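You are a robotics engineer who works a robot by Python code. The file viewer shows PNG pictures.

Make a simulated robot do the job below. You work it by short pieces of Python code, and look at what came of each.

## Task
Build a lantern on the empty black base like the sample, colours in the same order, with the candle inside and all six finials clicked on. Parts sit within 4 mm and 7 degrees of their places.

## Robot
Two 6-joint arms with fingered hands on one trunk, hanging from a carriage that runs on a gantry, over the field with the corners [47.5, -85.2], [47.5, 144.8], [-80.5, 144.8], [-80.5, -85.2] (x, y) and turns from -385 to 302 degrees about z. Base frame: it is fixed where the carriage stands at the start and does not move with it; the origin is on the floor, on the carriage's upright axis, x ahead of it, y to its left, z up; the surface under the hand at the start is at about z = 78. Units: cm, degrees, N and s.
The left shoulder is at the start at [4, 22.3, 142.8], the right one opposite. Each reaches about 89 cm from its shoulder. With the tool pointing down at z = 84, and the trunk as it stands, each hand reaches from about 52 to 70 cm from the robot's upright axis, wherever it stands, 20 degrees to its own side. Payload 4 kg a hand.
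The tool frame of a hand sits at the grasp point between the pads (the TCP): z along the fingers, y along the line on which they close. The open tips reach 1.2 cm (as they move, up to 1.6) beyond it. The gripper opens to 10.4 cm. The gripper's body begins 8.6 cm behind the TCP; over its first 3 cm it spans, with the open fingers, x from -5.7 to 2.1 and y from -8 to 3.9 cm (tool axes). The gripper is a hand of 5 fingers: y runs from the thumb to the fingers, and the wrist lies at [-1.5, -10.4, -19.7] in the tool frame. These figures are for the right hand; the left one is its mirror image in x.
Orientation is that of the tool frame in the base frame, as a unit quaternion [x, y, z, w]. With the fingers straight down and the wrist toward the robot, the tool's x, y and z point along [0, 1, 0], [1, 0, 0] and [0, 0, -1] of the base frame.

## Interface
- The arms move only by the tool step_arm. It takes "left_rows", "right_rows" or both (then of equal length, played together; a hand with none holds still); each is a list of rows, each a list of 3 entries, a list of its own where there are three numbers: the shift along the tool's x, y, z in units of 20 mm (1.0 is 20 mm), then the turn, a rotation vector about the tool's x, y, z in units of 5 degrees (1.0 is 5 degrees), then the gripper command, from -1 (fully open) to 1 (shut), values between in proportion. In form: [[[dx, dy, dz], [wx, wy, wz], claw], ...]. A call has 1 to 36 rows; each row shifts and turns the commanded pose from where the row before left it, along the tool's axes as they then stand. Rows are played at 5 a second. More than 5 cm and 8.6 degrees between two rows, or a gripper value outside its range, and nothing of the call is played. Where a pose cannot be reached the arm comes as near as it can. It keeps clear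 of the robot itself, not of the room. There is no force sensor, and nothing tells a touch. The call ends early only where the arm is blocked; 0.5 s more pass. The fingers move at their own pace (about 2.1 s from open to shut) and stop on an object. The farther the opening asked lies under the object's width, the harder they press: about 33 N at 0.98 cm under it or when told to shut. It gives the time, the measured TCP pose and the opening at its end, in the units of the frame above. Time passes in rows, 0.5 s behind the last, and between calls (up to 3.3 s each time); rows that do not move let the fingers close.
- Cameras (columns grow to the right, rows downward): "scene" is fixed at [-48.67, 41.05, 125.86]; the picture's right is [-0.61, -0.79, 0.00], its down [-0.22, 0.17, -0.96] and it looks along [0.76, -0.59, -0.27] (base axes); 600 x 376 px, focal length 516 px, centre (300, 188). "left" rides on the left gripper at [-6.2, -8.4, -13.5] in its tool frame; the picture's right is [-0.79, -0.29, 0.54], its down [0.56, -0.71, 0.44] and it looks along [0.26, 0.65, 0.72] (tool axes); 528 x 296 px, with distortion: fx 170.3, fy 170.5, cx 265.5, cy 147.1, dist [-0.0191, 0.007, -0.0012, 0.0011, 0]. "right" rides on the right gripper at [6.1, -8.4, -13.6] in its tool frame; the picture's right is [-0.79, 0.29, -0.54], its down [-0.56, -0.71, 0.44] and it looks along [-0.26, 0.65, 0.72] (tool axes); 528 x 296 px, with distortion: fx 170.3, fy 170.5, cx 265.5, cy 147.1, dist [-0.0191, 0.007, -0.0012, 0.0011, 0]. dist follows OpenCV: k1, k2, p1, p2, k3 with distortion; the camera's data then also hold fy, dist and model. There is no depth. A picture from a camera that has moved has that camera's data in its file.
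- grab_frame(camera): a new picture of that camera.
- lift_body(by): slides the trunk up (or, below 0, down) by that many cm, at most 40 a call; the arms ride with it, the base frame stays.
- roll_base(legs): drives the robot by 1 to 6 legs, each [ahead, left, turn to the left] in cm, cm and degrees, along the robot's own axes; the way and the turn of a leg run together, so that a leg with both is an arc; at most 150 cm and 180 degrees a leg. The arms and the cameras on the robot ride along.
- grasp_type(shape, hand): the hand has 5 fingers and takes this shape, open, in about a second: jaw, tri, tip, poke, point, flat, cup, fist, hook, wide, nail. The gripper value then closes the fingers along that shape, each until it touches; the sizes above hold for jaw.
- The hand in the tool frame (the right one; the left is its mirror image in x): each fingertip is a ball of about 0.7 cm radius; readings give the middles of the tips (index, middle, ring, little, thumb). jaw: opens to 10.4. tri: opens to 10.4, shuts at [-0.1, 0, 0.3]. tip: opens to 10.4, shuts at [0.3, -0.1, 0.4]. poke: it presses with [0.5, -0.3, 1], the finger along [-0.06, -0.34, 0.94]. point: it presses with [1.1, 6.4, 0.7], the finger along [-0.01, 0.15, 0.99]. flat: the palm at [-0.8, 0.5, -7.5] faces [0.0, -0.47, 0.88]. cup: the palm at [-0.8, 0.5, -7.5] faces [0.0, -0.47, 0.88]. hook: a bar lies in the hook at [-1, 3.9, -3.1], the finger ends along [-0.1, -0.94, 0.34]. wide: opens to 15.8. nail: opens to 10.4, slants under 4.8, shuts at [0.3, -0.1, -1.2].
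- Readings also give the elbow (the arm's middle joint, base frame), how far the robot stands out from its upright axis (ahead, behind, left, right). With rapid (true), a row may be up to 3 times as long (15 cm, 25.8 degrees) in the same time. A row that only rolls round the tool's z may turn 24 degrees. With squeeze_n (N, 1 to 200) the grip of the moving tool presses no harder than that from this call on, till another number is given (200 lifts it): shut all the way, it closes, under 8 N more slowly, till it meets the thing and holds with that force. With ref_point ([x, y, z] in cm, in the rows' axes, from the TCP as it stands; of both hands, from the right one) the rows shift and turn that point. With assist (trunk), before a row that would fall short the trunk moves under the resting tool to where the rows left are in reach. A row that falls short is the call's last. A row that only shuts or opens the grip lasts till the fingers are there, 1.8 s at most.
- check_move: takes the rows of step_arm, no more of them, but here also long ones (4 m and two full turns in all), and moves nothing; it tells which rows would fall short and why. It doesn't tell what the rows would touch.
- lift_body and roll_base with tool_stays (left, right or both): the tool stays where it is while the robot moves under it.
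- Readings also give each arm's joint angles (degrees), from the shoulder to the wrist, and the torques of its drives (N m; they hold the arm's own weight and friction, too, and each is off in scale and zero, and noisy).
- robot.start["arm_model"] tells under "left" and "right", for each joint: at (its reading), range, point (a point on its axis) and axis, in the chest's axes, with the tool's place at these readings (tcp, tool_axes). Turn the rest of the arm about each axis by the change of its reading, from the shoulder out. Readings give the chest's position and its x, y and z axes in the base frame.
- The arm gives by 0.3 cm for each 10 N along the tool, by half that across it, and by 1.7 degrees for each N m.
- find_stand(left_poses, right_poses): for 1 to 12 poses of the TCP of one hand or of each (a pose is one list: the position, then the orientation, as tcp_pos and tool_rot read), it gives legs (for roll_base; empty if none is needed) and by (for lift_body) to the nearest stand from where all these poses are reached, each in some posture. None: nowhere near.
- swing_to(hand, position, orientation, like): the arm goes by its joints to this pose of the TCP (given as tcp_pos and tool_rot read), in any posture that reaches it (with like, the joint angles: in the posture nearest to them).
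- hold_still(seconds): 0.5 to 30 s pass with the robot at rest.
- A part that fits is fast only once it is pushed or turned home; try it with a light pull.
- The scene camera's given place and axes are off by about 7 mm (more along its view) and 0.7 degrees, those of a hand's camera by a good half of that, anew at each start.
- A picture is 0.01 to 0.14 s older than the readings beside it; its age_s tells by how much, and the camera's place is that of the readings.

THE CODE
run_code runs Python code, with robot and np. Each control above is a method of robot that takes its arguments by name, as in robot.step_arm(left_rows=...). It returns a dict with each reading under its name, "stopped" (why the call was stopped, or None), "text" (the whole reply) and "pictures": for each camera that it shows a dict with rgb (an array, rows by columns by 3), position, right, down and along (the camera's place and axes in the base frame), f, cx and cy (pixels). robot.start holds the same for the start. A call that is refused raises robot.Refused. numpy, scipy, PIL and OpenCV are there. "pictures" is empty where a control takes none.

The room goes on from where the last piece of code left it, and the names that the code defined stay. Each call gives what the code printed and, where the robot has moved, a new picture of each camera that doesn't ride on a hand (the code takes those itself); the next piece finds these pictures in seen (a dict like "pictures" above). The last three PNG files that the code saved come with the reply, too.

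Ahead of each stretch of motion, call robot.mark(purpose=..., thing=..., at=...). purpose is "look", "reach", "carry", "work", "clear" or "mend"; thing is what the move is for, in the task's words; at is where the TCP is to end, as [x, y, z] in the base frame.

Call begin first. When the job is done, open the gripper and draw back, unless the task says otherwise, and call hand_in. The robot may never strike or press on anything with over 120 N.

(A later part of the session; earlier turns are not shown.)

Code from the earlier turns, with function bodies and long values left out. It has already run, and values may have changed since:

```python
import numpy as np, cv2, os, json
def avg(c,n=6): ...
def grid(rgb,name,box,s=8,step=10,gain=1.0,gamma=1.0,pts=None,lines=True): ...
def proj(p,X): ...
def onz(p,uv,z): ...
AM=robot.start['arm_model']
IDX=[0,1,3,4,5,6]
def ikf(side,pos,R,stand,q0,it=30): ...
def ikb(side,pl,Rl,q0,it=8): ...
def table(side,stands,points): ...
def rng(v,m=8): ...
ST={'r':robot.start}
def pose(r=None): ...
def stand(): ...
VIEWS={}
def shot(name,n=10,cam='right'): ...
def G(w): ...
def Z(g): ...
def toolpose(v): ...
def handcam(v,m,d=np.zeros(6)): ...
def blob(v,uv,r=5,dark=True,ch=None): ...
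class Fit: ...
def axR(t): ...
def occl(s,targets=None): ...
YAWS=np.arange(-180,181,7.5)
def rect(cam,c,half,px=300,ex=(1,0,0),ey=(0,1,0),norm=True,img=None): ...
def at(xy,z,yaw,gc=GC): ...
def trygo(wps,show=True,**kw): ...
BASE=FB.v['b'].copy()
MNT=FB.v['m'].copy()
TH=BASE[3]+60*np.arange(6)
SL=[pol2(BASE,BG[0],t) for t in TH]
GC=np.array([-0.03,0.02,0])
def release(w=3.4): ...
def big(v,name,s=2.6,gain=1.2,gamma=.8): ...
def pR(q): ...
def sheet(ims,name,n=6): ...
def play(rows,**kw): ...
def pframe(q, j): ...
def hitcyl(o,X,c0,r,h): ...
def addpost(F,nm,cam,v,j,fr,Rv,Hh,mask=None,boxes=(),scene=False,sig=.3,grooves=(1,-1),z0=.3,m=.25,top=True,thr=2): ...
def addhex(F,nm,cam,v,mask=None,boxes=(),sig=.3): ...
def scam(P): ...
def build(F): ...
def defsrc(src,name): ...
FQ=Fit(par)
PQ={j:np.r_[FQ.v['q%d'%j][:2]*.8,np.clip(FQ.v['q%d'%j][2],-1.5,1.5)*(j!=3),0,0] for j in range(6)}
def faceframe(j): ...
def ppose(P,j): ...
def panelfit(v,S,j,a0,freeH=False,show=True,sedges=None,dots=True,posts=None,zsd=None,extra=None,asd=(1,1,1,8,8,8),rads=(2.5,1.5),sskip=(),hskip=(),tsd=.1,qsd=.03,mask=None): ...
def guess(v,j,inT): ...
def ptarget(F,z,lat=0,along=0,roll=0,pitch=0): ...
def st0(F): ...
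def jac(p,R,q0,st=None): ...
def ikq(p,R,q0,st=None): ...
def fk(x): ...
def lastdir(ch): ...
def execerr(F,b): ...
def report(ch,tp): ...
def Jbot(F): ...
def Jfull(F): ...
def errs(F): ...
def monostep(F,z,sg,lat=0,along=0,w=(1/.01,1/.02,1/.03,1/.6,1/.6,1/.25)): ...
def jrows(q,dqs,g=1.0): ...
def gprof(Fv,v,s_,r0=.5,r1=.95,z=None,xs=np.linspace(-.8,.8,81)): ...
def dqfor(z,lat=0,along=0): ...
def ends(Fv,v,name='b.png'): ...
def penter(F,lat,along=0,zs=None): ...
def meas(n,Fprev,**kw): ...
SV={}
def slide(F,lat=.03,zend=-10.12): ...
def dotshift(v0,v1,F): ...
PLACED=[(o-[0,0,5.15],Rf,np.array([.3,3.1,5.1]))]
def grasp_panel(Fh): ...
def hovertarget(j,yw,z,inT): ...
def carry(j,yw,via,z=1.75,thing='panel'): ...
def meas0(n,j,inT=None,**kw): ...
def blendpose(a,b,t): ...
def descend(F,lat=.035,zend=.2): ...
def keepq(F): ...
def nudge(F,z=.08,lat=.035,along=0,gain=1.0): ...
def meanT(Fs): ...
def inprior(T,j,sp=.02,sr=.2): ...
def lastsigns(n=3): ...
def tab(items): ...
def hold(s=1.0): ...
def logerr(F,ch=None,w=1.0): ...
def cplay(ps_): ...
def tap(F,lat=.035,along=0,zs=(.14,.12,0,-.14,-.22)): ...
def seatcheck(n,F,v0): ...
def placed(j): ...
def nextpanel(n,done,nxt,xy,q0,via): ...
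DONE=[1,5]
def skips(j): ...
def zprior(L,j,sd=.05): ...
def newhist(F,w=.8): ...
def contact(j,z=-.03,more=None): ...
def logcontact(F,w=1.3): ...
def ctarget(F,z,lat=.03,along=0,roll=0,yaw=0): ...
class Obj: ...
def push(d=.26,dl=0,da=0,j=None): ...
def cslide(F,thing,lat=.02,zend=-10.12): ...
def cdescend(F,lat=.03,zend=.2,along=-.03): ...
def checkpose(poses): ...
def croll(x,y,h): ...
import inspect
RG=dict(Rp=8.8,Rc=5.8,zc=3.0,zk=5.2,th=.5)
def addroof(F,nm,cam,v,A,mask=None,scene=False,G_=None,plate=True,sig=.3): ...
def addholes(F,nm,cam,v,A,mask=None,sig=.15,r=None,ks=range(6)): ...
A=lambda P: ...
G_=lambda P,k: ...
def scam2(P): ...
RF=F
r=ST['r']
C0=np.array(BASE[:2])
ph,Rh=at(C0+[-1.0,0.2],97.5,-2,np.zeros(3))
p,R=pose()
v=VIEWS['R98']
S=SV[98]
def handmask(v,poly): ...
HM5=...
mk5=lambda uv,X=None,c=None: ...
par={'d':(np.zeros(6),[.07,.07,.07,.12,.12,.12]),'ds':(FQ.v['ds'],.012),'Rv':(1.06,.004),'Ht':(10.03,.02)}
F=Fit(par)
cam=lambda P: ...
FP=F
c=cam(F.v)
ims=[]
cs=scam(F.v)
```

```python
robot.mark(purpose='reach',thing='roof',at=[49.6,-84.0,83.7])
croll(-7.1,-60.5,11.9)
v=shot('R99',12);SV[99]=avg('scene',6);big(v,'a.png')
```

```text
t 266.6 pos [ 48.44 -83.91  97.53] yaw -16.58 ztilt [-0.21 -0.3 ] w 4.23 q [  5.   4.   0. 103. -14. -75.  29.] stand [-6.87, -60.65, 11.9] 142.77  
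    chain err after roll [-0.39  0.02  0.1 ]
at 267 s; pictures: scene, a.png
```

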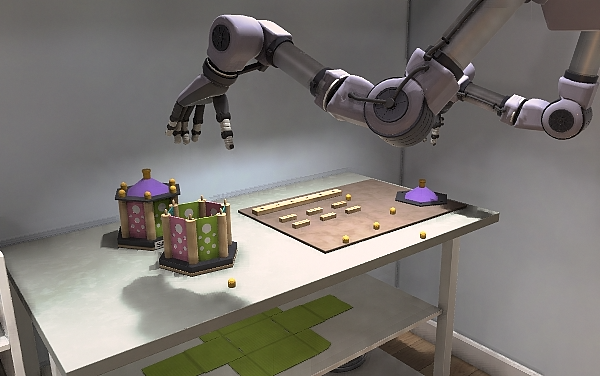

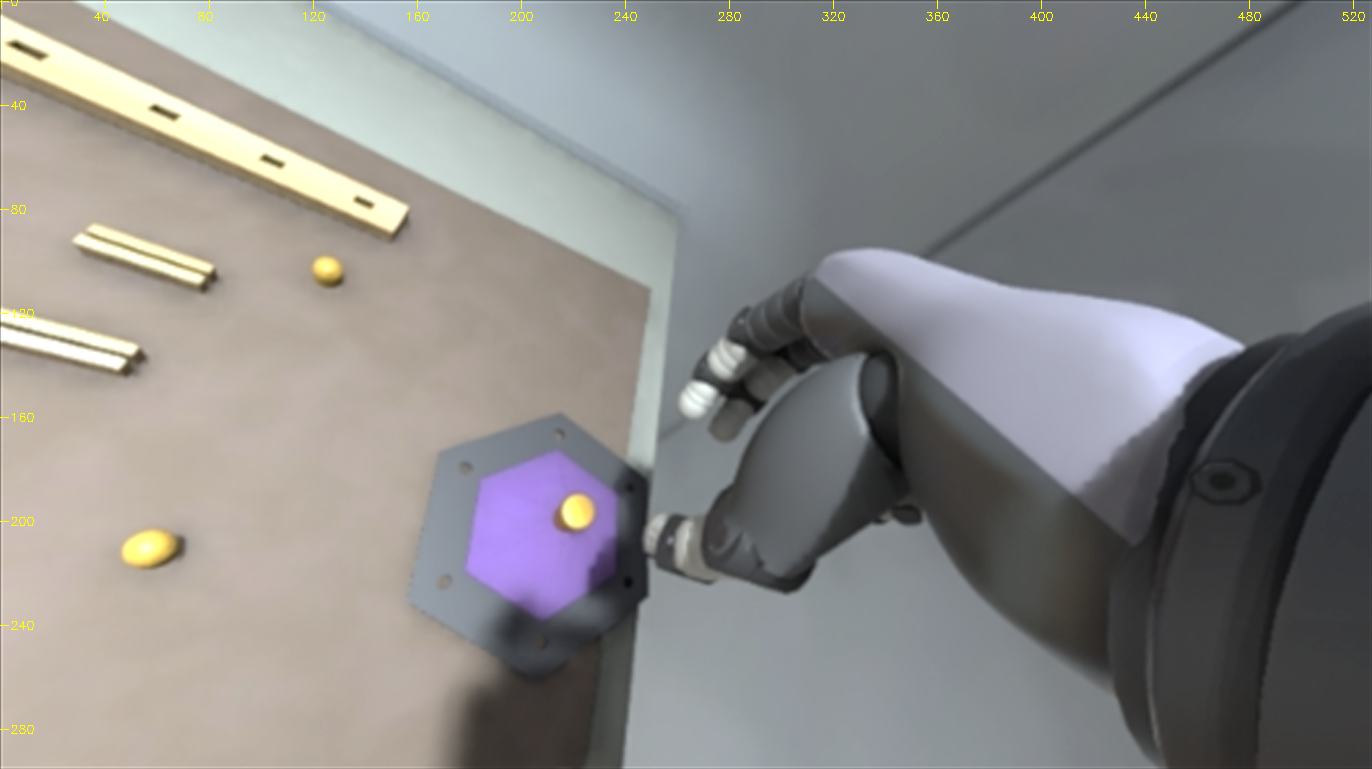

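```python
defsrc('''
def rooffit(v,a0,asd=(1,1,1,5,5,5),mask=None,S=None,free=False,plate=True,show=True,extra=None,base=False,dsd=(.07,.12),rads=(3,2,1.3),holes=range(6),skip=()):
    v['T0']=toolpose(v)
    par={'a':(a0,asd),'d':(np.zeros(6),[dsd[0]]*3+[dsd[1]]*3),'ds':(FQ.v['ds'],.012)}
    for k in ('Rp','Rc','th'): par[k]=(RG[k],.3 if free else .01)
    F=Fit(par);A=lambda P:P['a'];G_=lambda P,k:P[k][0];cam=lambda P:handcam(v,MNT,P['d'])
    for i,rd in enumerate(rads):
        F.E=[];F.X=[];addroof(F,'H',cam,v,A,mask,G_=G_,plate=plate);addholes(F,'H',cam,v,A,mask,ks=holes)
        p,R=rpose(F.v['a']);bx=[(p-R[:,2]*.3,R@Rz(60*k+30),np.array([RG['Rp']*.866+.15,RG['Rp']/2+.1,.4])) for k in range(3)]
        if S is not None: addroof(F,'S',scam,S,A,None,G_=G_,sig=.35)
        if base: addhex(F,'B',cam,v,mask,bx+PLACED,sig=.25)
        if extra: extra(F,cam,bx)
        F.E=[e for e in F.E if e['name'] not in skip]
        F.run((rd,),show=show and i==len(rads)-1)
    F.c=cam(F.v);p,R=rpose(F.v['a']);F.inT=(F.c['tR'].T@(p-F.c['tp']),F.c['tR'].T@R);o,f,s_=F.holes['H']
    if show: print('  holes',[k for k,_ in o],(f(F.v)*s_).round(2))
    print('  roof',F.v['a'].round(3),'in tool',F.inT[0].round(3),'axis',np.degrees(F.inT[1][:2,2]).round(2))
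    return F
''','rooffit')
R99=rooffit(VIEWS['R99'],RF.v['a']*[1,1,1,0,0,1],(.5,.5,.06,.1,.1,2),mk5,free=True)
R99.draw(VIEWS['R99'],'a.png',(145,150,265,270),8,gain=1.1,sel='H')
```

```text
a [ 49.705 -84.096  79.445   0.083   0.13    8.331] +- [0.08 0.08 0.05 0.1  0.1  0.15]
  d [-0.002  0.002 -0.18  -0.115 -0.175 -0.003] +- [0.07 0.07 0.05 0.11 0.11 0.12]
  ds [-0.     0.018 -0.033] +- [0.01 0.01 0.01]
  Rp [8.919] +- [0.02]
  Rc [5.729] +- [0.02]
  th [1.717] +- [0.22]
  Hp0 n10 0.02/0.16; Hc0 n8 0.07/0.11; Hp1 n8 -0.92/0.34; Hc1 n7 -1.13/0.17; Hp2 n10 -0.31/0.76; Hc2 n8 -1.25/0.07; Hp3 n6 0.37/0.25; Hc3 n8 0.31/0.12; Hp4 n4 0.34/0.84; Hc4 n5 0.99/0.08; Hp5 n9 0.82/0.13; Hc5 n8 0.97/0.15
  holes [0, 1, 2, 3, 4, 5] [-0.33  0.26  0.34  0.38  0.96  0.19 -3.44  1.16  1.63 -0.87 -2.27 -0.41]
  roof [ 49.7  -84.1   79.44   0.08   0.13   8.33] in tool [ 0.28  1.13 17.82] axis [-0.43  0.31]
at 267 s; pictures: a.png
```

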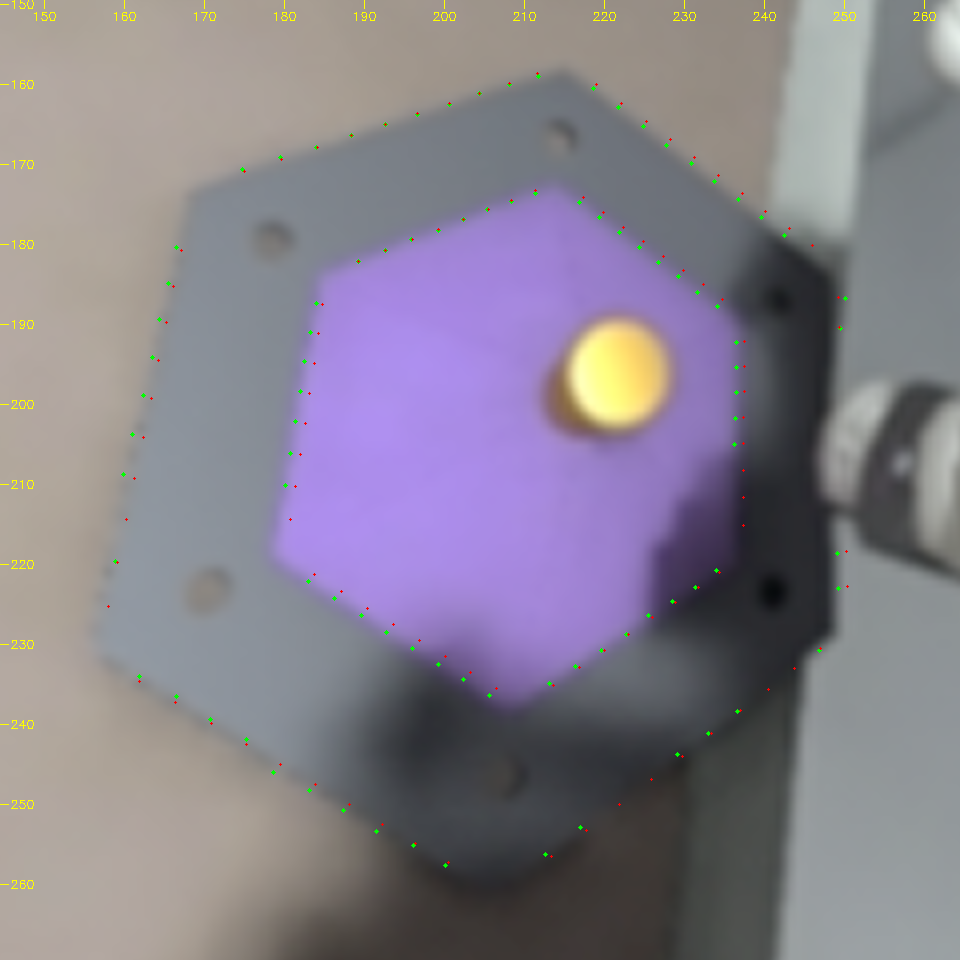

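```python
R99=rooffit(VIEWS['R99'],RF.v['a']*[1,1,1,0,0,1],(.5,.5,.06,.1,.1,2),mk5,free=True,holes=())
R99.draw(VIEWS['R99'],'a.png',(145,150,265,270),8,gain=1.1,sel='H')
c=R99.c;print(onz(c,blob(VIEWS['R99'],(222,196),9,dark=False,ch=(.5,.5,-1)),84.7))
```

```text
a [ 49.6   -83.939  79.313  -0.008   0.007   7.407] +- [0.08 0.08 0.06 0.1  0.1  0.23]
  d [ 0.    -0.001  0.001  0.01  -0.011  0.001] +- [0.07 0.07 0.07 0.12 0.11 0.12]
  ds [-0.     0.018 -0.033] +- [0.01 0.01 0.01]
  Rp [8.987] +- [0.03]
  Rc [5.748] +- [0.02]
  th [0.529] +- [0.22]
  Hp0 n10 0.07/0.05; Hc0 n8 0.03/0.07; Hp1 n10 -0.23/0.39; Hc1 n8 0.06/0.09; Hp2 n10 0.26/0.62; Hc2 n8 -0.01/0.17; Hp3 n6 0.05/0.14; Hc3 n8 -0.04/0.26; Hp4 n3 -0.30/0.24; Hc4 n8 0.04/0.11; Hp5 n10 0.05/0.05; Hc5 n8 -0.05/0.06
  holes [] []
  roof [ 49.6  -83.94  79.31  -0.01   0.01   7.41] in tool [ 0.39  1.04 18.13] axis [-0.31 -0.02]
[ 49.48 -83.86  84.7 ]
at 267 s; pictures: a.png
```

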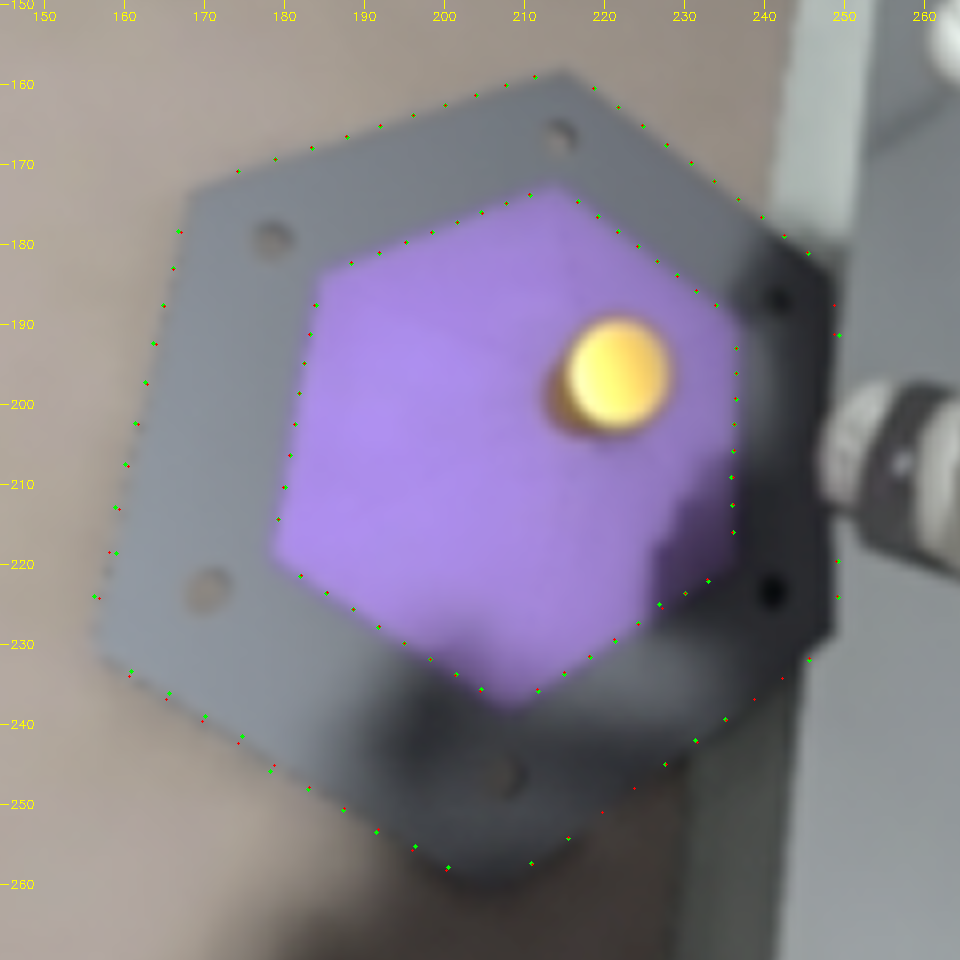

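```python
RC=np.array([49.6,-83.95]);print(ST['r']['right_fingertips'])
a1=at(RC,89,-16.7);a2=at(RC,86,-16.7);a3=at(RC,83.72,-16.7)
robot.mark(purpose='reach',thing='roof',at=list(map(float,a3[0])))
trygo([(*a1,G(4.0)),(*a2,G(3.5),2.0),(*a3,G(3.3),1.2)],blend=1.5)
v=shot('R100',12);SV[100]=avg('scene',8);print(ST['r']['right_fingertips'])
grid(v['rgb'],'a.png',(150,110,350,290),s=5,gain=1.3,gamma=.75,lines=False)
grid(SV[100]['rgb'],'b.png',(385,155,460,215),s=14,gain=1.1,gamma=.8,lines=False)
```

```text
[[0.78, 2.84, 0.37], [-1.0, 2.84, 0.4], [-2.62, -0.81, -5.47], [-4.23, -1.02, -6.11], [0.01, -2.93, 0.33]]
 min margin 26 at row 9, max joint step 5
t 269.0 pos [ 49.63 -83.85  83.77] yaw -16.67 ztilt [0.02 0.16] w 3.19 q [  6.   3.   0.  76. -18. -50.  37.] stand [-6.87, -60.69, 11.9] 142.77  
    chain err [-0.43 -0.04  0.14] [0.11 0.21 0.49]  call err [ 0.02 -0.05  0.05] [ 0.16 -0.02  0.03]
   rows 9 err [ 0.02 -0.05  0.05] [ 0.16 -0.02  0.03]
[[0.72, 2.39, 0.38], [-1.02, 2.28, 0.42], [-2.62, -0.81, -5.47], [-4.23, -1.02, -6.11], [-0.01, -2.5, 0.25]]
at 269 s; pictures: scene, a.png, b.png
```

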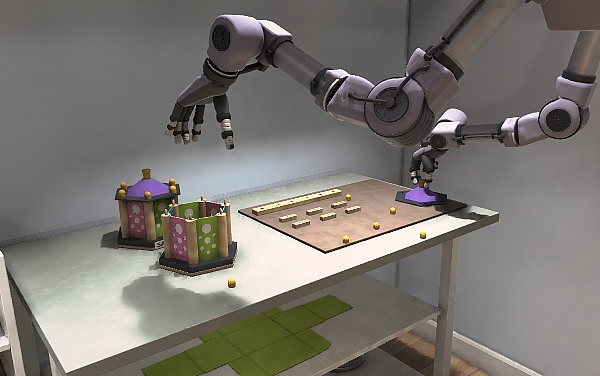

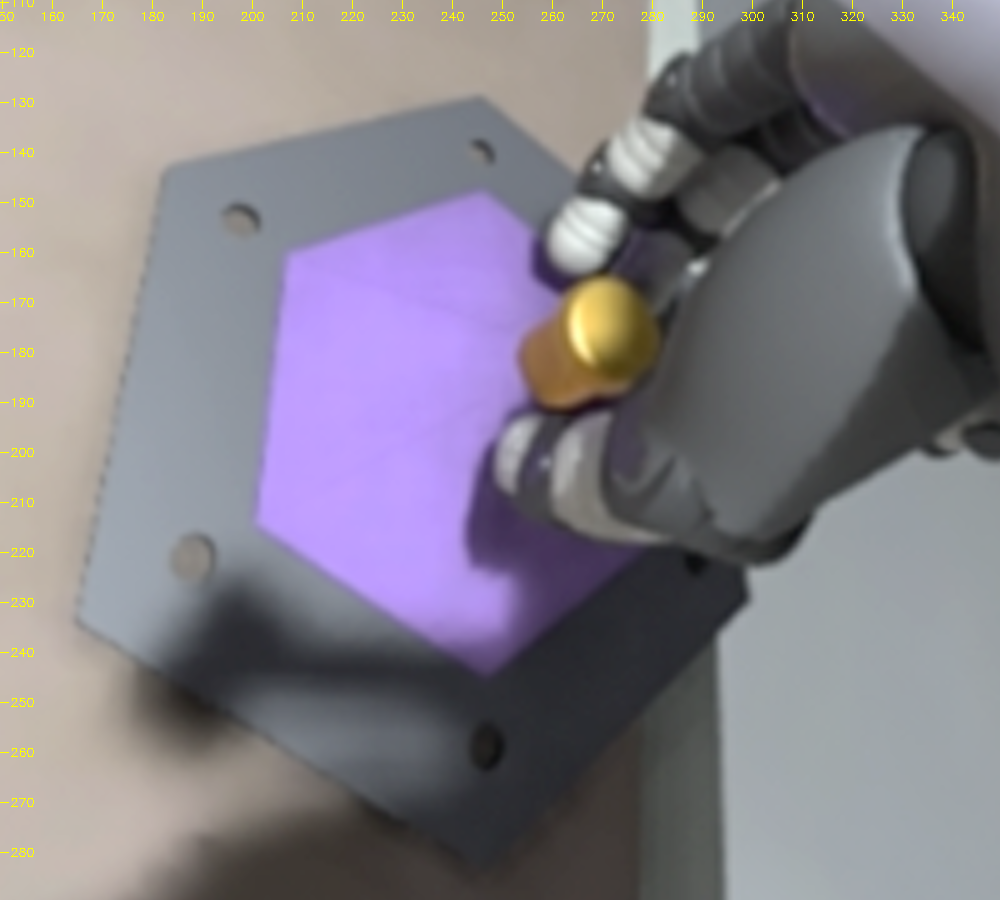

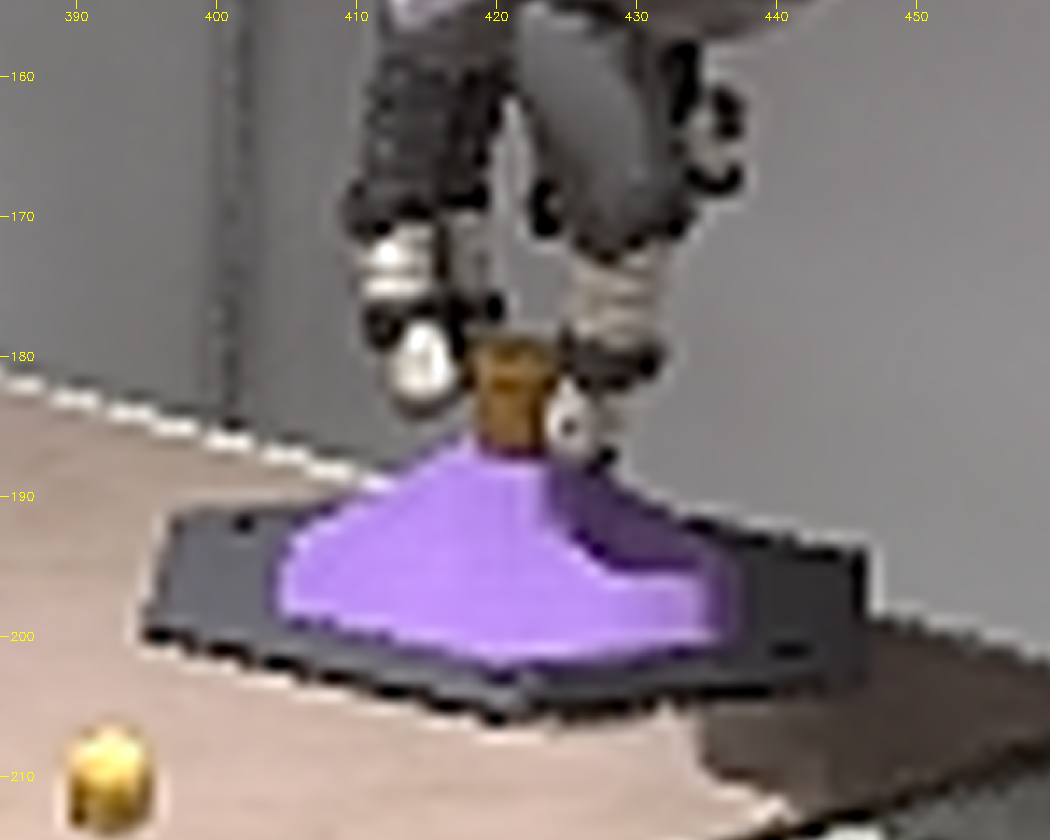

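```python
HM6=handmask(v,[(253,156),(262,138),(278,120),(303,100),(325,92),(400,112),(480,122),(528,112),(528,296),(436,296),(420,262),(375,235),(340,205),(305,228),(268,222),(245,208),(246,190),(251,172)])
def mkf(M): return lambda uv,X=None,c=None:M[np.clip(np.round(uv[:,1]).astype(int),0,295),np.clip(np.round(uv[:,0]).astype(int),0,527)]==0
mk6=mkf(HM6);RG.update(Rp=9.0,Rc=5.75,th=.55,rh=.42)
defsrc('''
def holerims(v,mask,ks=range(6),rh=None,A=lambda P:P['a']):
    def ex(F,cam,bx):
        if 'rh' not in F.v: F.v['rh']=np.array([RG['rh']]);F.p0['rh']=F.v['rh'].copy();F.sg['rh']=np.array([rh or .005])
        c=cam(F.v);a=A(F.v);p,R=rpose(a);ol=R.T@(c['position']-p);L=lin(v['rgb'],1.6)
        for k in ks:
            d=ol-hx(6.984,k);an=np.degrees(np.arctan2(d[1],d[0]))
            cv=lambda P,k=k,an=an:rW(A(P),*arc(hx(6.984,k),P['rh'][0],an,an+330,12))
            addcurve(F,'Hh%d'%k,cam,cv,L,roofvis(c,a,cv(F.v)[0],mask),sig=.35,thr=2,rad=1.2)
    return ex
''','holerims')
v=VIEWS['R100'];R100=rooffit(v,R99.v['a'],(.5,.5,.06,.1,.1,2),mk6,free=True,holes=(),extra=holerims(v,mk6,rh=.1))
R100.draw(v,'a.png',(155,120,305,290),6,gain=1.1,sel='H')
p,R=R100.inT;print('neck centre in tool',p+R[:,2]*4.05)
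```

```text
a [ 49.578 -83.87   79.335  -0.044   0.047   7.39 ] +- [0.07 0.07 0.05 0.09 0.09 0.14]
  d [ 0.    -0.001 -0.03   0.052 -0.057  0.   ] +- [0.07 0.07 0.05 0.11 0.1  0.12]
  ds [-0.     0.018 -0.033] +- [0.01 0.01 0.01]
  Rp [8.97] +- [0.02]
  Rc [5.755] +- [0.01]
  th [0.326] +- [0.16]
  rh [0.409] +- [0.01]
  Hp0 n10 0.03/0.08; Hc0 n8 0.03/0.11; Hp1 n10 -0.18/0.65; Hc1 n8 0.08/0.09; Hp2 n8 0.30/0.51; Hc2 n8 -0.09/0.13; Hp3 n7 -0.18/0.39; Hc3 n7 -0.02/0.25; Hp5 n3 0.03/0.02; Hc5 n2 0.07/0.02; Hh0 n9 0.14/0.32; Hh1 n12 -0.09/0.14; Hh2 n12 0.12/0.30; Hh3 n12 -0.02/0.09
  holes [] []
  roof [ 49.58 -83.87  79.33  -0.04   0.05   7.39] in tool [-0.08 -0.04  4.37] axis [0.24 0.04]
neck centre in tool [-0.06 -0.03  0.32]
at 269 s; pictures: a.png
```

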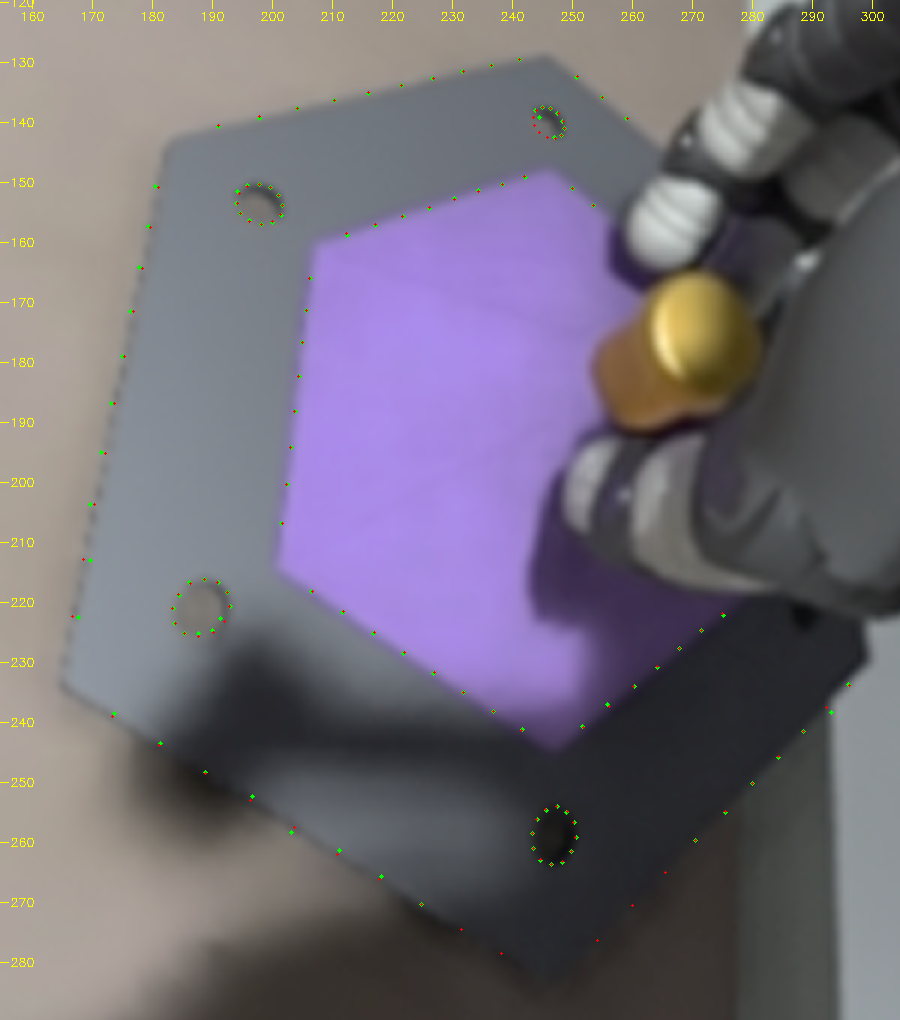

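```python
r=play([Z(1.0)],squeeze_n=10);print(r['right_fingertips'],r['right_joint torques'])
v=shot('R101',12);R101=rooffit(v,R100.v['a'],(.5,.5,.3,2,2,3),mk6,holes=(),extra=holerims(v,mk6))
R101.draw(v,'a.png',(155,120,305,290),6,gain=1.1,sel='H')
```

```text
t 270.3 pos [ 49.6  -83.86  83.75] yaw -16.67 ztilt [-0.14  0.18] w 0.93 q [  6.   3.   0.  76. -18. -50.  37.] stand [-6.87, -60.69, 11.9] 142.76  
    chain err [-0.46 -0.05  0.12] [0.14 0.37 0.49]  call err [-0.03 -0.01 -0.02] [0.02 0.16 0.  ]
[[0.71, 1.32, 0.44], [-1.03, 1.17, 0.32], [-2.58, -0.73, -5.72], [-4.21, -0.97, -6.33], [-0.05, -1.26, 0.3]] [8.19, 2.83, 0.54, 9.2, -1.04, 1.15, 0.08]
  a [ 49.653 -83.92   79.343   0.01    0.219   7.554] +- [0.07 0.07 0.07 0.28 0.2  0.14]
  d [-0.001  0.001 -0.     0.    -0.    -0.   ] +- [0.07 0.07 0.07 0.12 0.12 0.12]
  ds [-0.     0.018 -0.033] +- [0.01 0.01 0.01]
  Rp [8.989] +- [0.01]
  Rc [5.757] +- [0.01]
  th [0.549] +- [0.01]
  rh [0.419] +- [0.]
  Hp0 n10 0.09/0.09; Hc0 n8 -0.01/0.06; Hp1 n9 -0.23/0.13; Hc1 n8 0.03/0.08; Hp2 n9 0.71/0.54; Hc2 n8 -0.08/0.19; Hp3 n5 -0.10/0.30; Hc3 n6 0.04/0.34; Hp5 n3 0.05/0.04; Hh0 n8 0.02/0.13; Hh1 n12 0.10/0.32; Hh2 n11 0.01/0.17; Hh3 n12 0.01/0.16
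  holes [] []
  roof [ 49.65 -83.92  79.34   0.01   0.22   7.55] in tool [-0.09  0.1   4.37] axis [0.15 0.09]
at 270 s; pictures: scene, a.png
```

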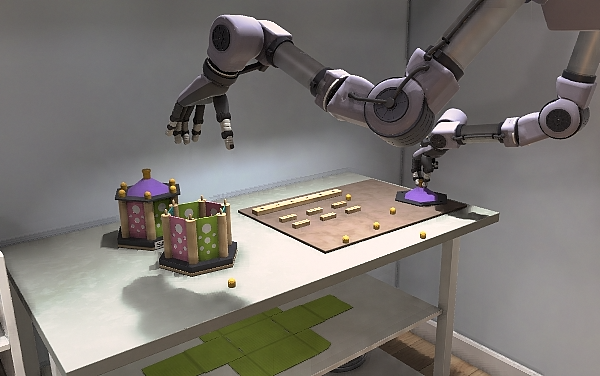

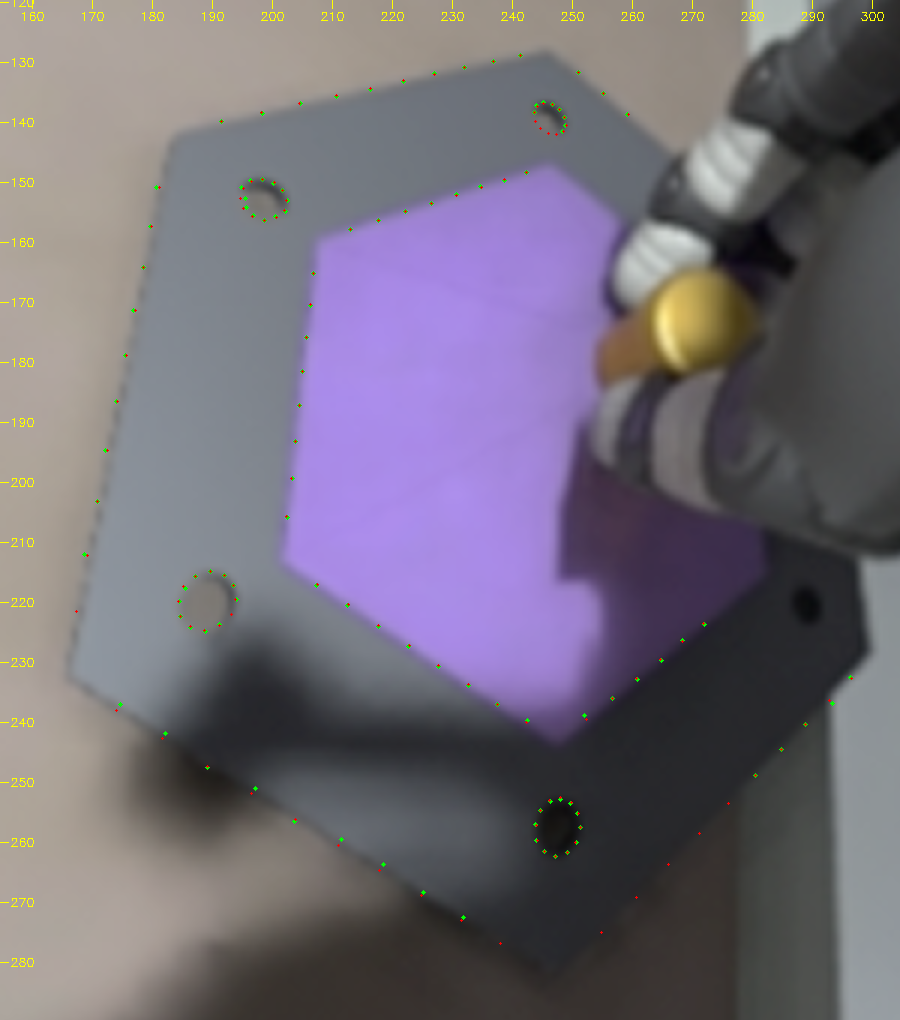

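```python
p,R=pose();robot.mark(purpose='carry',thing='roof',at=[53.09,-8.71,95.3])
trygo([(p+[0,0,2],R,1.0,1.2),(p+[0,0,14.7],R,1.0,3.0)],acc=.8)
print(ST['r']['right_fingertips'],ST['r']['right_joint torques'])
v=shot('R102',12)
HM7=handmask(v,[(254,160),(262,140),(278,122),(303,100),(325,92),(400,112),(480,122),(528,112),(528,296),(436,296),(420,262),(375,235),(340,205),(305,216),(282,210),(262,205),(250,197),(251,175)]);mk7=mkf(HM7)
def rguess(v,inT):
    p,R=toolpose(v);Q=R@inT[1];z=Q[:,2];t=np.degrees(np.cross([0,0,1],z))[:2];Y=axR(t).T@Q
    return np.r_[p+R@inT[0],t,np.degrees(np.arctan2(Y[1,0],Y[0,0]))]
R102=rooffit(v,rguess(v,R101.inT),(.5,.5,.3,4,4,4),mk7,holes=(),extra=holerims(v,mk7),rads=(4,3,2,1.3))
R102.draw(v,'a.png',(155,120,305,290),6,gain=1.1,sel='H')
```

```text
min margin 26 at row 0, max joint step 5
t 273.4 pos [ 49.56 -83.81  98.53] yaw -16.67 ztilt [-0.14  0.18] w 1.09 q [  7.   4.   0. 102. -13. -77.  29.] stand [-6.87, -60.69, 11.9] 142.77  
    chain err [-0.4  -0.03  0.2 ] [0.14 0.37 0.49]  call err [-0.04  0.05  0.08] [0. 0. 0.]
   rows 10 err [-0.04  0.05  0.08] [0. 0. 0.]
[[0.71, 1.32, 0.44], [-1.03, 1.17, 0.32], [-2.68, -0.57, -6.61], [-4.35, -0.75, -7.01], [0.04, -1.22, 0.3]] [8.86, 2.67, 0.61, 9.78, -1.02, 1.23, 0.05]
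  a [ 49.571 -83.871  94.155   0.801   1.386   6.403] +- [0.07 0.07 0.07 0.22 0.2  0.14]
  d [ 0.001 -0.001 -0.002 -0.001 -0.001  0.001] +- [0.07 0.07 0.07 0.12 0.12 0.12]
  ds [-0.     0.018 -0.033] +- [0.01 0.01 0.01]
  Rp [8.987] +- [0.01]
  Rc [5.758] +- [0.01]
  th [0.548] +- [0.01]
  rh [0.413] +- [0.]
  Hp0 n10 0.13/0.08; Hc0 n8 -0.03/0.06; Hp1 n10 -0.14/0.14; Hc1 n8 0.04/0.11; Hp2 n10 0.51/0.46; Hc2 n8 -0.05/0.08; Hp3 n10 -0.07/0.06; Hc3 n8 -0.05/0.22; Hp4 n2 0.09/0.03; Hp5 n3 0.06/0.04; Hc5 n2 -0.08/0.02; Hh0 n6 0.20/0.41; Hh1 n9 0.09/0.33; Hh2 n12 0.18/0.12; Hh3 n7 0.15/0.36; Hh4 n7 0.17/0.45
  holes [] []
  roof [ 49.57 -83.87  94.16   0.8    1.39   6.4 ] in tool [-0.05  0.02  4.33] axis [-0.26  1.45]
at 273 s; pictures: scene, a.png
```

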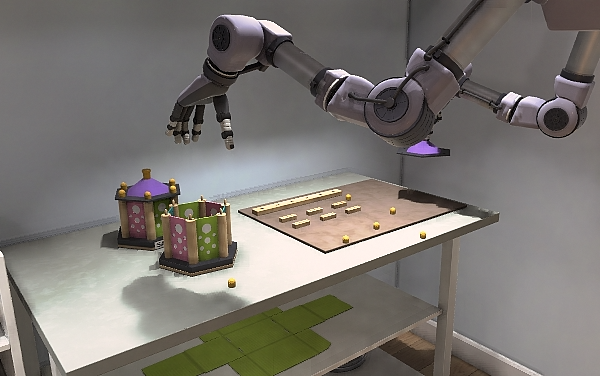

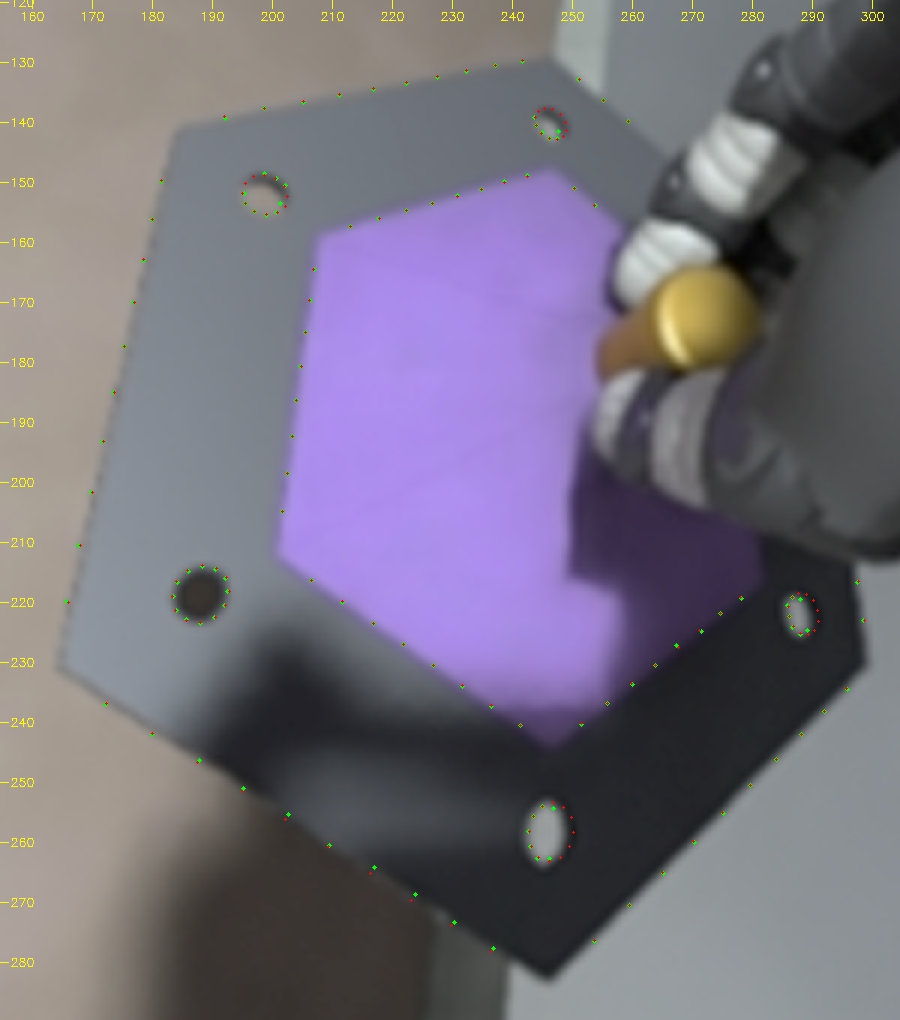

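```python
print(YAWS)
def fblob(v,X,r=None):
    c=v;uv=proj(c,X);rr=r or int(np.ceil(np.linalg.norm(proj(c,X+np.array(c['right'])*1.0)-uv)+3));return np.array(blob(v,uv,rr,dark=False,ch=(.7,.3,-1)))
FIN={'A':(35,-6.5,79.2),'B':(37.6,-40.6,79.6),'C':(39.6,-53.5,79.6),'D':(46.5,-66.5,79.6),'E':(28.8,-59.2,79.2),'F':(63,-65.1,79.6)}
cs=scam(FP.v);cs['rgb']=SV[98]['rgb']
for k,X in FIN.items():
    X=np.array(X,float);uv=fblob(cs,X,6);print(k,proj(cs,X).round(1),uv,onz(cs,uv,X[2]))
c=dict(R99.c);c['rgb']=VIEWS['R99']['rgb']
for k in 'DF':
    X=np.array(FIN[k],float);uv=fblob(c,X,16 if k=='D' else 9);print(k,proj(c,X).round(1),uv,onz(c,uv,X[2]))
grid(SV[98]['rgb'],'a.png',(215,175,450,300),s=5,gain=1.0,gamma=.9,lines=False)
```

```text
[-180.  -172.5 -165.  -157.5 -150.  -142.5 -135.  -127.5 -120.  -112.5 -105.   -97.5  -90.   -82.5  -75.   -67.5  -60.   -52.5  -45.   -37.5  -30.   -22.5  -15.    -7.5
    0.     7.5   15.    22.5   30.    37.5   45.    52.5   60.    67.5   75.    82.5   90.    97.5  105.   112.5  120.   127.5  135.   142.5  150.   157.5  165.   172.5
  180. ]
A [231.2 284.4] [231.31 281.05] [36.3 -7.3 79.2]
B [345.4 239.2] [345.38 237.88] [ 38.25 -41.21  79.6 ]
C [376.1 225.4] [376.12 224.39] [ 40.15 -54.09  79.6 ]
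D [390.1 209.1] [392.25 209.82] [ 45.65 -66.47  79.6 ]
E [422.5 233.3] [422.53 233.8 ] [ 28.57 -58.94  79.2 ]
F [347.4 197.1] [348.02 196.25] [ 63.52 -65.84  79.6 ]
D [ 73.  199.6] [ 56.23 210.3 ] [ 45.08 -65.72  79.6 ]
F [124.9 103.6] [125.19 102.83] [ 63.18 -65.07  79.6 ]
at 273 s; pictures: a.png
```

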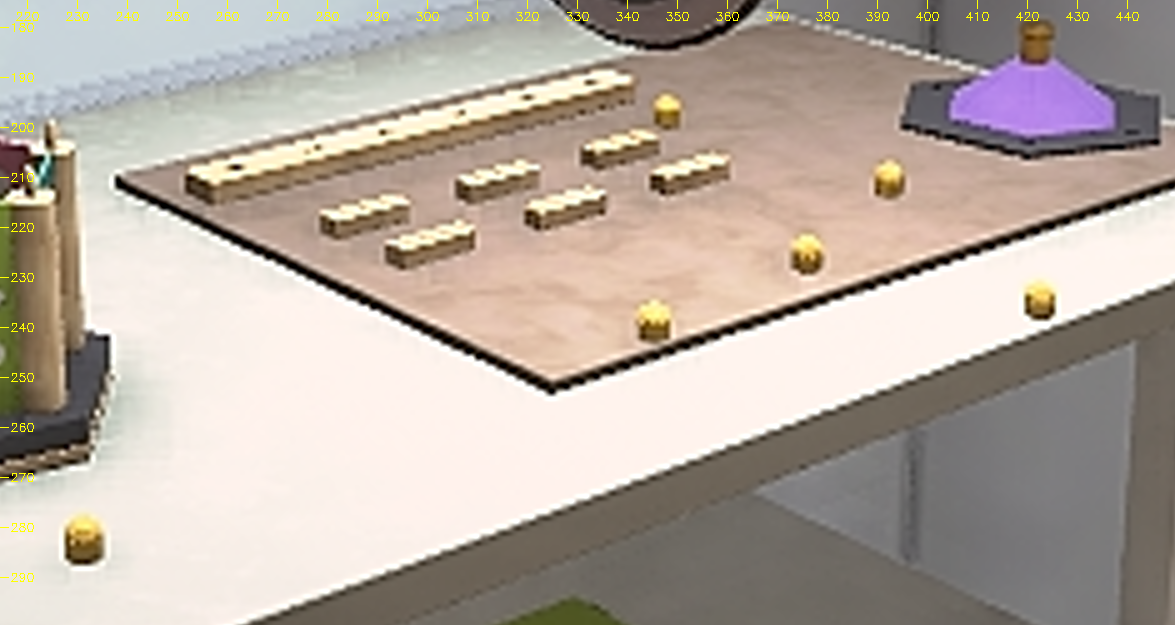

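```python
FIN={'A':(35.5,-6.8,79.2),'B':(37.7,-40.7,79.6),'C':(39.6,-53.5,79.6),'D':(45.1,-65.7,79.6),'E':(28.6,-59.0,79.2),'F':(63.15,-65.1,79.6)}
src=inspect.getsource(ikb).replace('def ikb(','def ikb2(').replace("np.abs(90-q[:,1])-5])","np.abs(90-q[:,1])-5,q[:,1]+16])");defsrc(src,'ikb2')
src=inspect.getsource(table).replace('def table(','def table2(').replace('ikb(','ikb2(').replace(',15)',',30)');defsrc(src,'table2')
stands=[(x,y,h,142.8) for x in (-16,-12,-8,-4,0,4,8) for y in (-30,-24,-18,-12,-6,0,6) for h in (10,16,22,28,34,40)]
pts=[(*SL[j][:2],92.1) for j in range(6)]+[(*SL[j][:2],96) for j in range(6)]+[(*X[:2],X[2]+.4) for X in FIN.values()]+[(*X[:2],86) for X in FIN.values()]
import time;t0=time.time();TB=table2('right',stands,pts);print(time.time()-t0)
TP=np.minimum(TB[:,:6],TB[:,6:12]);TF=np.minimum(TB[:,12:18],TB[:,18:24])
res=[]
for i,s in enumerate(stands):
    dev=[]
    for j in range(6):
        dv=np.abs((YAWS-(TH[j]+90)+90)%180-90);ok=TP[i,j]>=8;dev.append(dv[ok].min() if ok.any() else 99)
    fo=''.join(k for n,k in enumerate(FIN) if (TF[i,n]>=8).any())
    res.append((s,np.round(dev),fo,occl(s)))
good=[r for r in res if max(r[1])<=35 and r[3]>=6]
good.sort(key=lambda r:-len(r[2]))
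for r in good[:40]: print(r)
```

```text
4.928344488143921
((-16, 6, 28, 142.8), array([15.,  0.,  0.,  0.,  0.,  0.]), 'ABCE', np.float64(13.018812906732675))
((-12, -6, 28, 142.8), array([23.,  0.,  0.,  0.,  0.,  0.]), 'ABCE', np.float64(7.275200616484418))
((-12, 0, 22, 142.8), array([23.,  0.,  0.,  0.,  0.,  0.]), 'ABCE', np.float64(12.797148605631158))
((-8, 0, 22, 142.8), array([ 0., 15.,  0.,  0.,  0.,  0.]), 'ABCE', np.float64(14.663183053412554))
((-4, -12, 28, 142.8), array([ 0., 30.,  8.,  0.,  0.,  0.]), 'ABCE', np.float64(7.378597314847997))
((-4, -6, 28, 142.8), array([ 0., 30.,  0.,  0.,  0.,  0.]), 'ABCE', np.float64(10.996108563086304))
((-4, -6, 34, 142.8), array([0., 8., 0., 0., 0., 0.]), 'ABCE', np.float64(8.883788218380385))
((-4, 0, 22, 142.8), array([ 0., 30.,  0.,  0.,  0.,  0.]), 'ABCE', np.float64(16.529304067782817))
((0, -6, 34, 142.8), array([ 0., 23.,  0.,  0.,  0.,  0.]), 'ABCE', np.float64(10.747491774192024))
((-12, 0, 28, 142.8), array([8., 0., 0., 0., 0., 0.]), 'ABC', np.float64(11.03569460359809))
((-12, 0, 34, 142.8), array([0., 0., 0., 0., 0., 0.]), 'ABC', np.float64(9.025567264250297))
((-12, 6, 34, 142.8), array([0., 0., 0., 0., 0., 0.]), 'ABC', np.float64(12.980230101723322))
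((-8, -6, 34, 142.8), array([0., 0., 0., 0., 0., 0.]), 'ABC', np.float64(7.0215267332540865))
((-8, 0, 28, 142.8), array([0., 0., 0., 0., 0., 0.]), 'ABC', np.float64(12.90163635548717))
((-8, 0, 34, 142.8), array([0., 0., 0., 0., 0., 0.]), 'ABC', np.float64(10.889454742625032))
((-8, 6, 16, 142.8), array([0., 8., 0., 7., 0., 0.]), 'ABE', np.float64(19.896448444386454))
((-8, 6, 22, 142.8), array([0., 0., 0., 0., 0., 0.]), 'ABE', np.float64(18.434737747928377))
((-4, 0, 28, 142.8), array([0., 0., 0., 0., 0., 0.]), 'ABC', np.float64(14.767698425910222))
((-4, 6, 16, 142.8), array([ 7., 23.,  0.,  7.,  0.,  0.]), 'ABC', np.float64(21.758960739287513))
((-4, 6, 22, 142.8), array([0., 0., 0., 0., 0., 0.]), 'ABC', np.float64(20.29766858888232))
((0, -6, 40, 142.8), array([0., 0., 0., 0., 0., 0.]), 'ABC', np.float64(8.366278738416344))
((0, 0, 28, 142.8), array([ 0., 15.,  0.,  0.,  0.,  0.]), 'ABC', np.float64(16.633840321227478))
((0, 6, 16, 142.8), array([ 0., 30.,  0.,  0.,  0.,  0.]), 'ABC', np.float64(23.62208955811576))
((0, 6, 22, 142.8), array([0., 8., 0., 0., 0., 0.]), 'ABC', np.float64(22.161186234887417))
((4, -6, 40, 142.8), array([ 0., 23.,  0.,  0.,  0.,  0.]), 'ABC', np.float64(10.232649117698958))
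((4, 0, 28, 142.8), array([ 0., 30.,  0.,  0.,  0.,  0.]), 'ABE', np.float64(18.5000378850859))
((4, 6, 22, 142.8), array([ 0., 23.,  0.,  0.,  0.,  0.]), 'ABC', np.float64(24.02515413924926))
((8, 0, 34, 142.8), array([ 0., 30.,  0.,  0.,  0.,  0.]), 'ABC', np.float64(18.350149155605116))
((-16, 0, 28, 142.8), array([30.,  0.,  0.,  0.,  0.,  0.]), 'AB', np.float64(9.16994661939744))
((-16, 0, 34, 142.8), array([15.,  0.,  0.,  0.,  0.,  0.]), 'AB', np.float64(7.1629976389353285))
((-16, 6, 22, 142.8), array([30.,  0.,  0.,  0.,  0.,  0.]), 'AB', np.float64(14.711528128262614))
((-16, 6, 34, 142.8), array([0., 0., 0., 0., 0., 0.]), 'AB', np.float64(11.129578097869304))
((-16, 6, 40, 142.8), array([0., 0., 0., 0., 0., 0.]), 'AB', np.float64(9.113877873916932))
((-12, 0, 40, 142.8), array([0., 0., 0., 0., 0., 0.]), 'AB', np.float64(6.827293382212969))
((-12, 6, 16, 142.8), array([23.,  0.,  0.,  0.,  0.,  0.]), 'AB', np.float64(18.034743686297833))
((-12, 6, 22, 142.8), array([8., 0., 0., 0., 0., 0.]), 'AB', np.float64(16.572591602092576))
((-12, 6, 28, 142.8), array([0., 0., 0., 0., 0., 0.]), 'AB', np.float64(14.877646817579253))
((-8, -6, 28, 142.8), array([ 0., 15.,  0.,  0.,  0.,  0.]), 'AB', np.float64(9.134438041204737))
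((-8, 0, 40, 142.8), array([0., 0., 0., 0., 0., 0.]), 'AB', np.float64(8.677420313813226))
((-8, 6, 28, 142.8), array([0., 0., 0., 0., 0., 0.]), 'AB', np.float64(16.73816868838409))
at 273 s; pictures: none, as the robot has not moved
```

```python
for s in [(-8,0,22,142.8),(-8,0,28,142.8),(-7.5,-1.9,27.8,142.8),(-4,-6,28,142.8),(-8,-6,22,142.8),(-8,-12,22,142.8),(-4,-12,28,142.8),(0,-24,28,142.8),(4,-24,34,142.8)]:
    T=table2('right',[s],pts)[0];tp=np.minimum(T[:6],T[6:12]);tf=np.minimum(T[12:18],T[18:24])
    print(s,'occl %.1f'%occl(s));print('   ',['j%d %s'%(j,rng(tp[j])) for j in range(6)]);print('   ',['%s %s'%(k,rng(tf[n])) for n,k in enumerate(FIN)])
```

```text
(-8, 0, 22, 142.8) occl 14.7
    ['j0 [-67,97]', 'j1 [7,120]', 'j2 [15,112]', 'j3 [-30,112]', 'j4 [-90,112]', 'j5 [-90,97]']
    ['A [30,127]', 'B [-120,7][45,135]', 'C [-127,-22][22,37]', 'D -', 'E [15,30]', 'F -']
(-8, 0, 28, 142.8) occl 12.9
    ['j0 [-82,105]', 'j1 [-90,-75][-45,127]', 'j2 [-15,120]', 'j3 [-75,120]', 'j4 [-75,120]', 'j5 [-105,112]']
    ['A [15,135]', 'B [-127,-7][52,157]', 'C [-135,-30][15,30]', 'D -', 'E -', 'F -']
(-7.5, -1.9, 27.8, 142.8) occl 12.0
    ['j0 [-82,105]', 'j1 [-15,127]', 'j2 [0,120]', 'j3 [-75,120]', 'j4 [-75,120]', 'j5 [-97,112]']
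    ['A [22,135]', 'B [-120,-7][52,165]', 'C [-142,-30][22,45]', 'D -', 'E -', 'F -']
(-4, -6, 28, 142.8) occl 11.0
    ['j0 [-90,-82][-30,127]', 'j1 [22,120]', 'j2 [37,112]', 'j3 [0,120]', 'j4 [-75,120]', 'j5 [-82,120]']
    ['A [52,135]', 'B [-105,0][52,180]', 'C [30,82]', 'D -', 'E [172,180]', 'F -']
(-8, -6, 22, 142.8) occl 10.9
    ['j0 [-7,90]', 'j1 [37,112]', 'j2 [45,112]', 'j3 [15,112]', 'j4 [-90,112]', 'j5 [-75,97]']
    ['A [60,127]', 'B [-112,142]', 'C [-150,-7][30,67]', 'D -', 'E [30,75]', 'F -']
(-8, -12, 22, 142.8) occl 7.3
    ['j0 [30,82]', 'j1 [67,105]', 'j2 [75,127]', 'j3 [45,112]', 'j4 [0,120]', 'j5 [-7,97]']
    ['A [105,120]', 'B [-105,142]', 'C [-127,15][30,97]', 'D -', 'E [45,157]', 'F -']
(-4, -12, 28, 142.8) occl 7.4
    ['j0 [15,120]', 'j1 [52,142]', 'j2 [60,120]', 'j3 [37,112]', 'j4 [-15,120]', 'j5 [-90,-82][-37,127]']
    ['A [90,135]', 'B [-97,157]', 'C [-127,-15][45,157]', 'D -', 'E [90,180]', 'F -']
(0, -24, 28, 142.8) occl 5.3
    ['j0 [82,112]', 'j1 -', 'j2 -', 'j3 -', 'j4 [67,120]', 'j5 [52,135]']
    ['A -', 'B [-97,-97][-37,150]', 'C [-97,22][67,165]', 'D [-127,-7][67,157]', 'E [-112,-45][112,180]', 'F [-75,30]']
(4, -24, 34, 142.8) occl 5.2
    ['j0 [67,150]', 'j1 -', 'j2 -', 'j3 [105,112]', 'j4 [60,120]', 'j5 [45,127]']
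    ['A -', 'B [-97,-97][-30,165]', 'C [-97,-15]', 'D [90,112][142,180]', 'E [-112,-82]', 'F [-112,-7][30,45]']
at 273 s; pictures: none, as the robot has not moved
```

```python
robot.mark(purpose='carry',thing='roof',at=[53.09,-8.71,95.3])
croll(-8.0,-0.6,27.8)
v=shot('R103',16);S=SV[103]=avg('scene',8)
R103=rooffit(v,rguess(v,R102.inT),(.5,.5,.3,4,4,4),mk7,holes=(),extra=holerims(v,mk7),rads=(3,2,1.3),base=True,S=S,skip=())
R103.draw(v,'a.png',(155,120,305,290),6,gain=1.1,sel=('H','B'));R103.draw(S,'b.png',(145,165,245,250),11,gain=1.1,sel='S')
```

```text
t 276.9 pos [52.48 -6.68 98.41] yaw -0.97 ztilt [0.   0.16] w 0.97 q [  7.   4.   0. 102. -13. -76.  29.] stand [-8.5, 0.23, 27.7] 142.81  
    chain err after roll [ 0.01 -0.17  0.08]
  a [52.542 -6.833 94.056  0.475  0.893 22.764] +- [0.06 0.04 0.03 0.14 0.14 0.14]
  d [-0.001 -0.042  0.007  0.005  0.04  -0.022] +- [0.06 0.04 0.03 0.11 0.11 0.12]
  ds [-0.     0.019 -0.034] +- [0.01 0.01 0.01]
  Rp [8.98] +- [0.01]
  Rc [5.761] +- [0.01]
  th [0.542] +- [0.01]
  rh [0.416] +- [0.]
  Hp0 n10 0.07/0.19; Hc0 n8 -0.09/0.27; Hp1 n10 0.08/0.47; Hc1 n8 0.01/0.14; Hp2 n8 0.33/0.47; Hc2 n8 -0.08/0.12; Hp3 n10 0.04/0.03; Hc3 n8 -0.04/0.08; Hp4 n2 -0.10/0.01; Hp5 n3 -0.03/0.40; Hc5 n2 -0.09/0.11; Sp0 n9 -0.14/0.49; Sc0 n8 0.13/0.07; Sp1 n8 0.22/0.30; Sc1 n8 -0.05/0.10; Sp2 n7 0.15/0.30; Sc2 n8 -0.09/0.10; Sp3 n10 0.15/0.10; Sc3 n8 -0.03/0.03; Sp4 n7 -0.01/0.17; Sp5 n4 -0.11/0.42; Hh0 n12 -0.13/0.15; Hh1 n7 0.17/0.19; Hh2 n7 0.10/0.39; Hh3 n10 0.19/0.35; Hh4 n6 0.34/0.45
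  holes [] []
  roof [52.54 -6.83 94.06  0.47  0.89 22.76] in tool [-0.08  0.06  4.35] axis [-0.33  0.79]
at 277 s; pictures: scene, a.png, b.png
```

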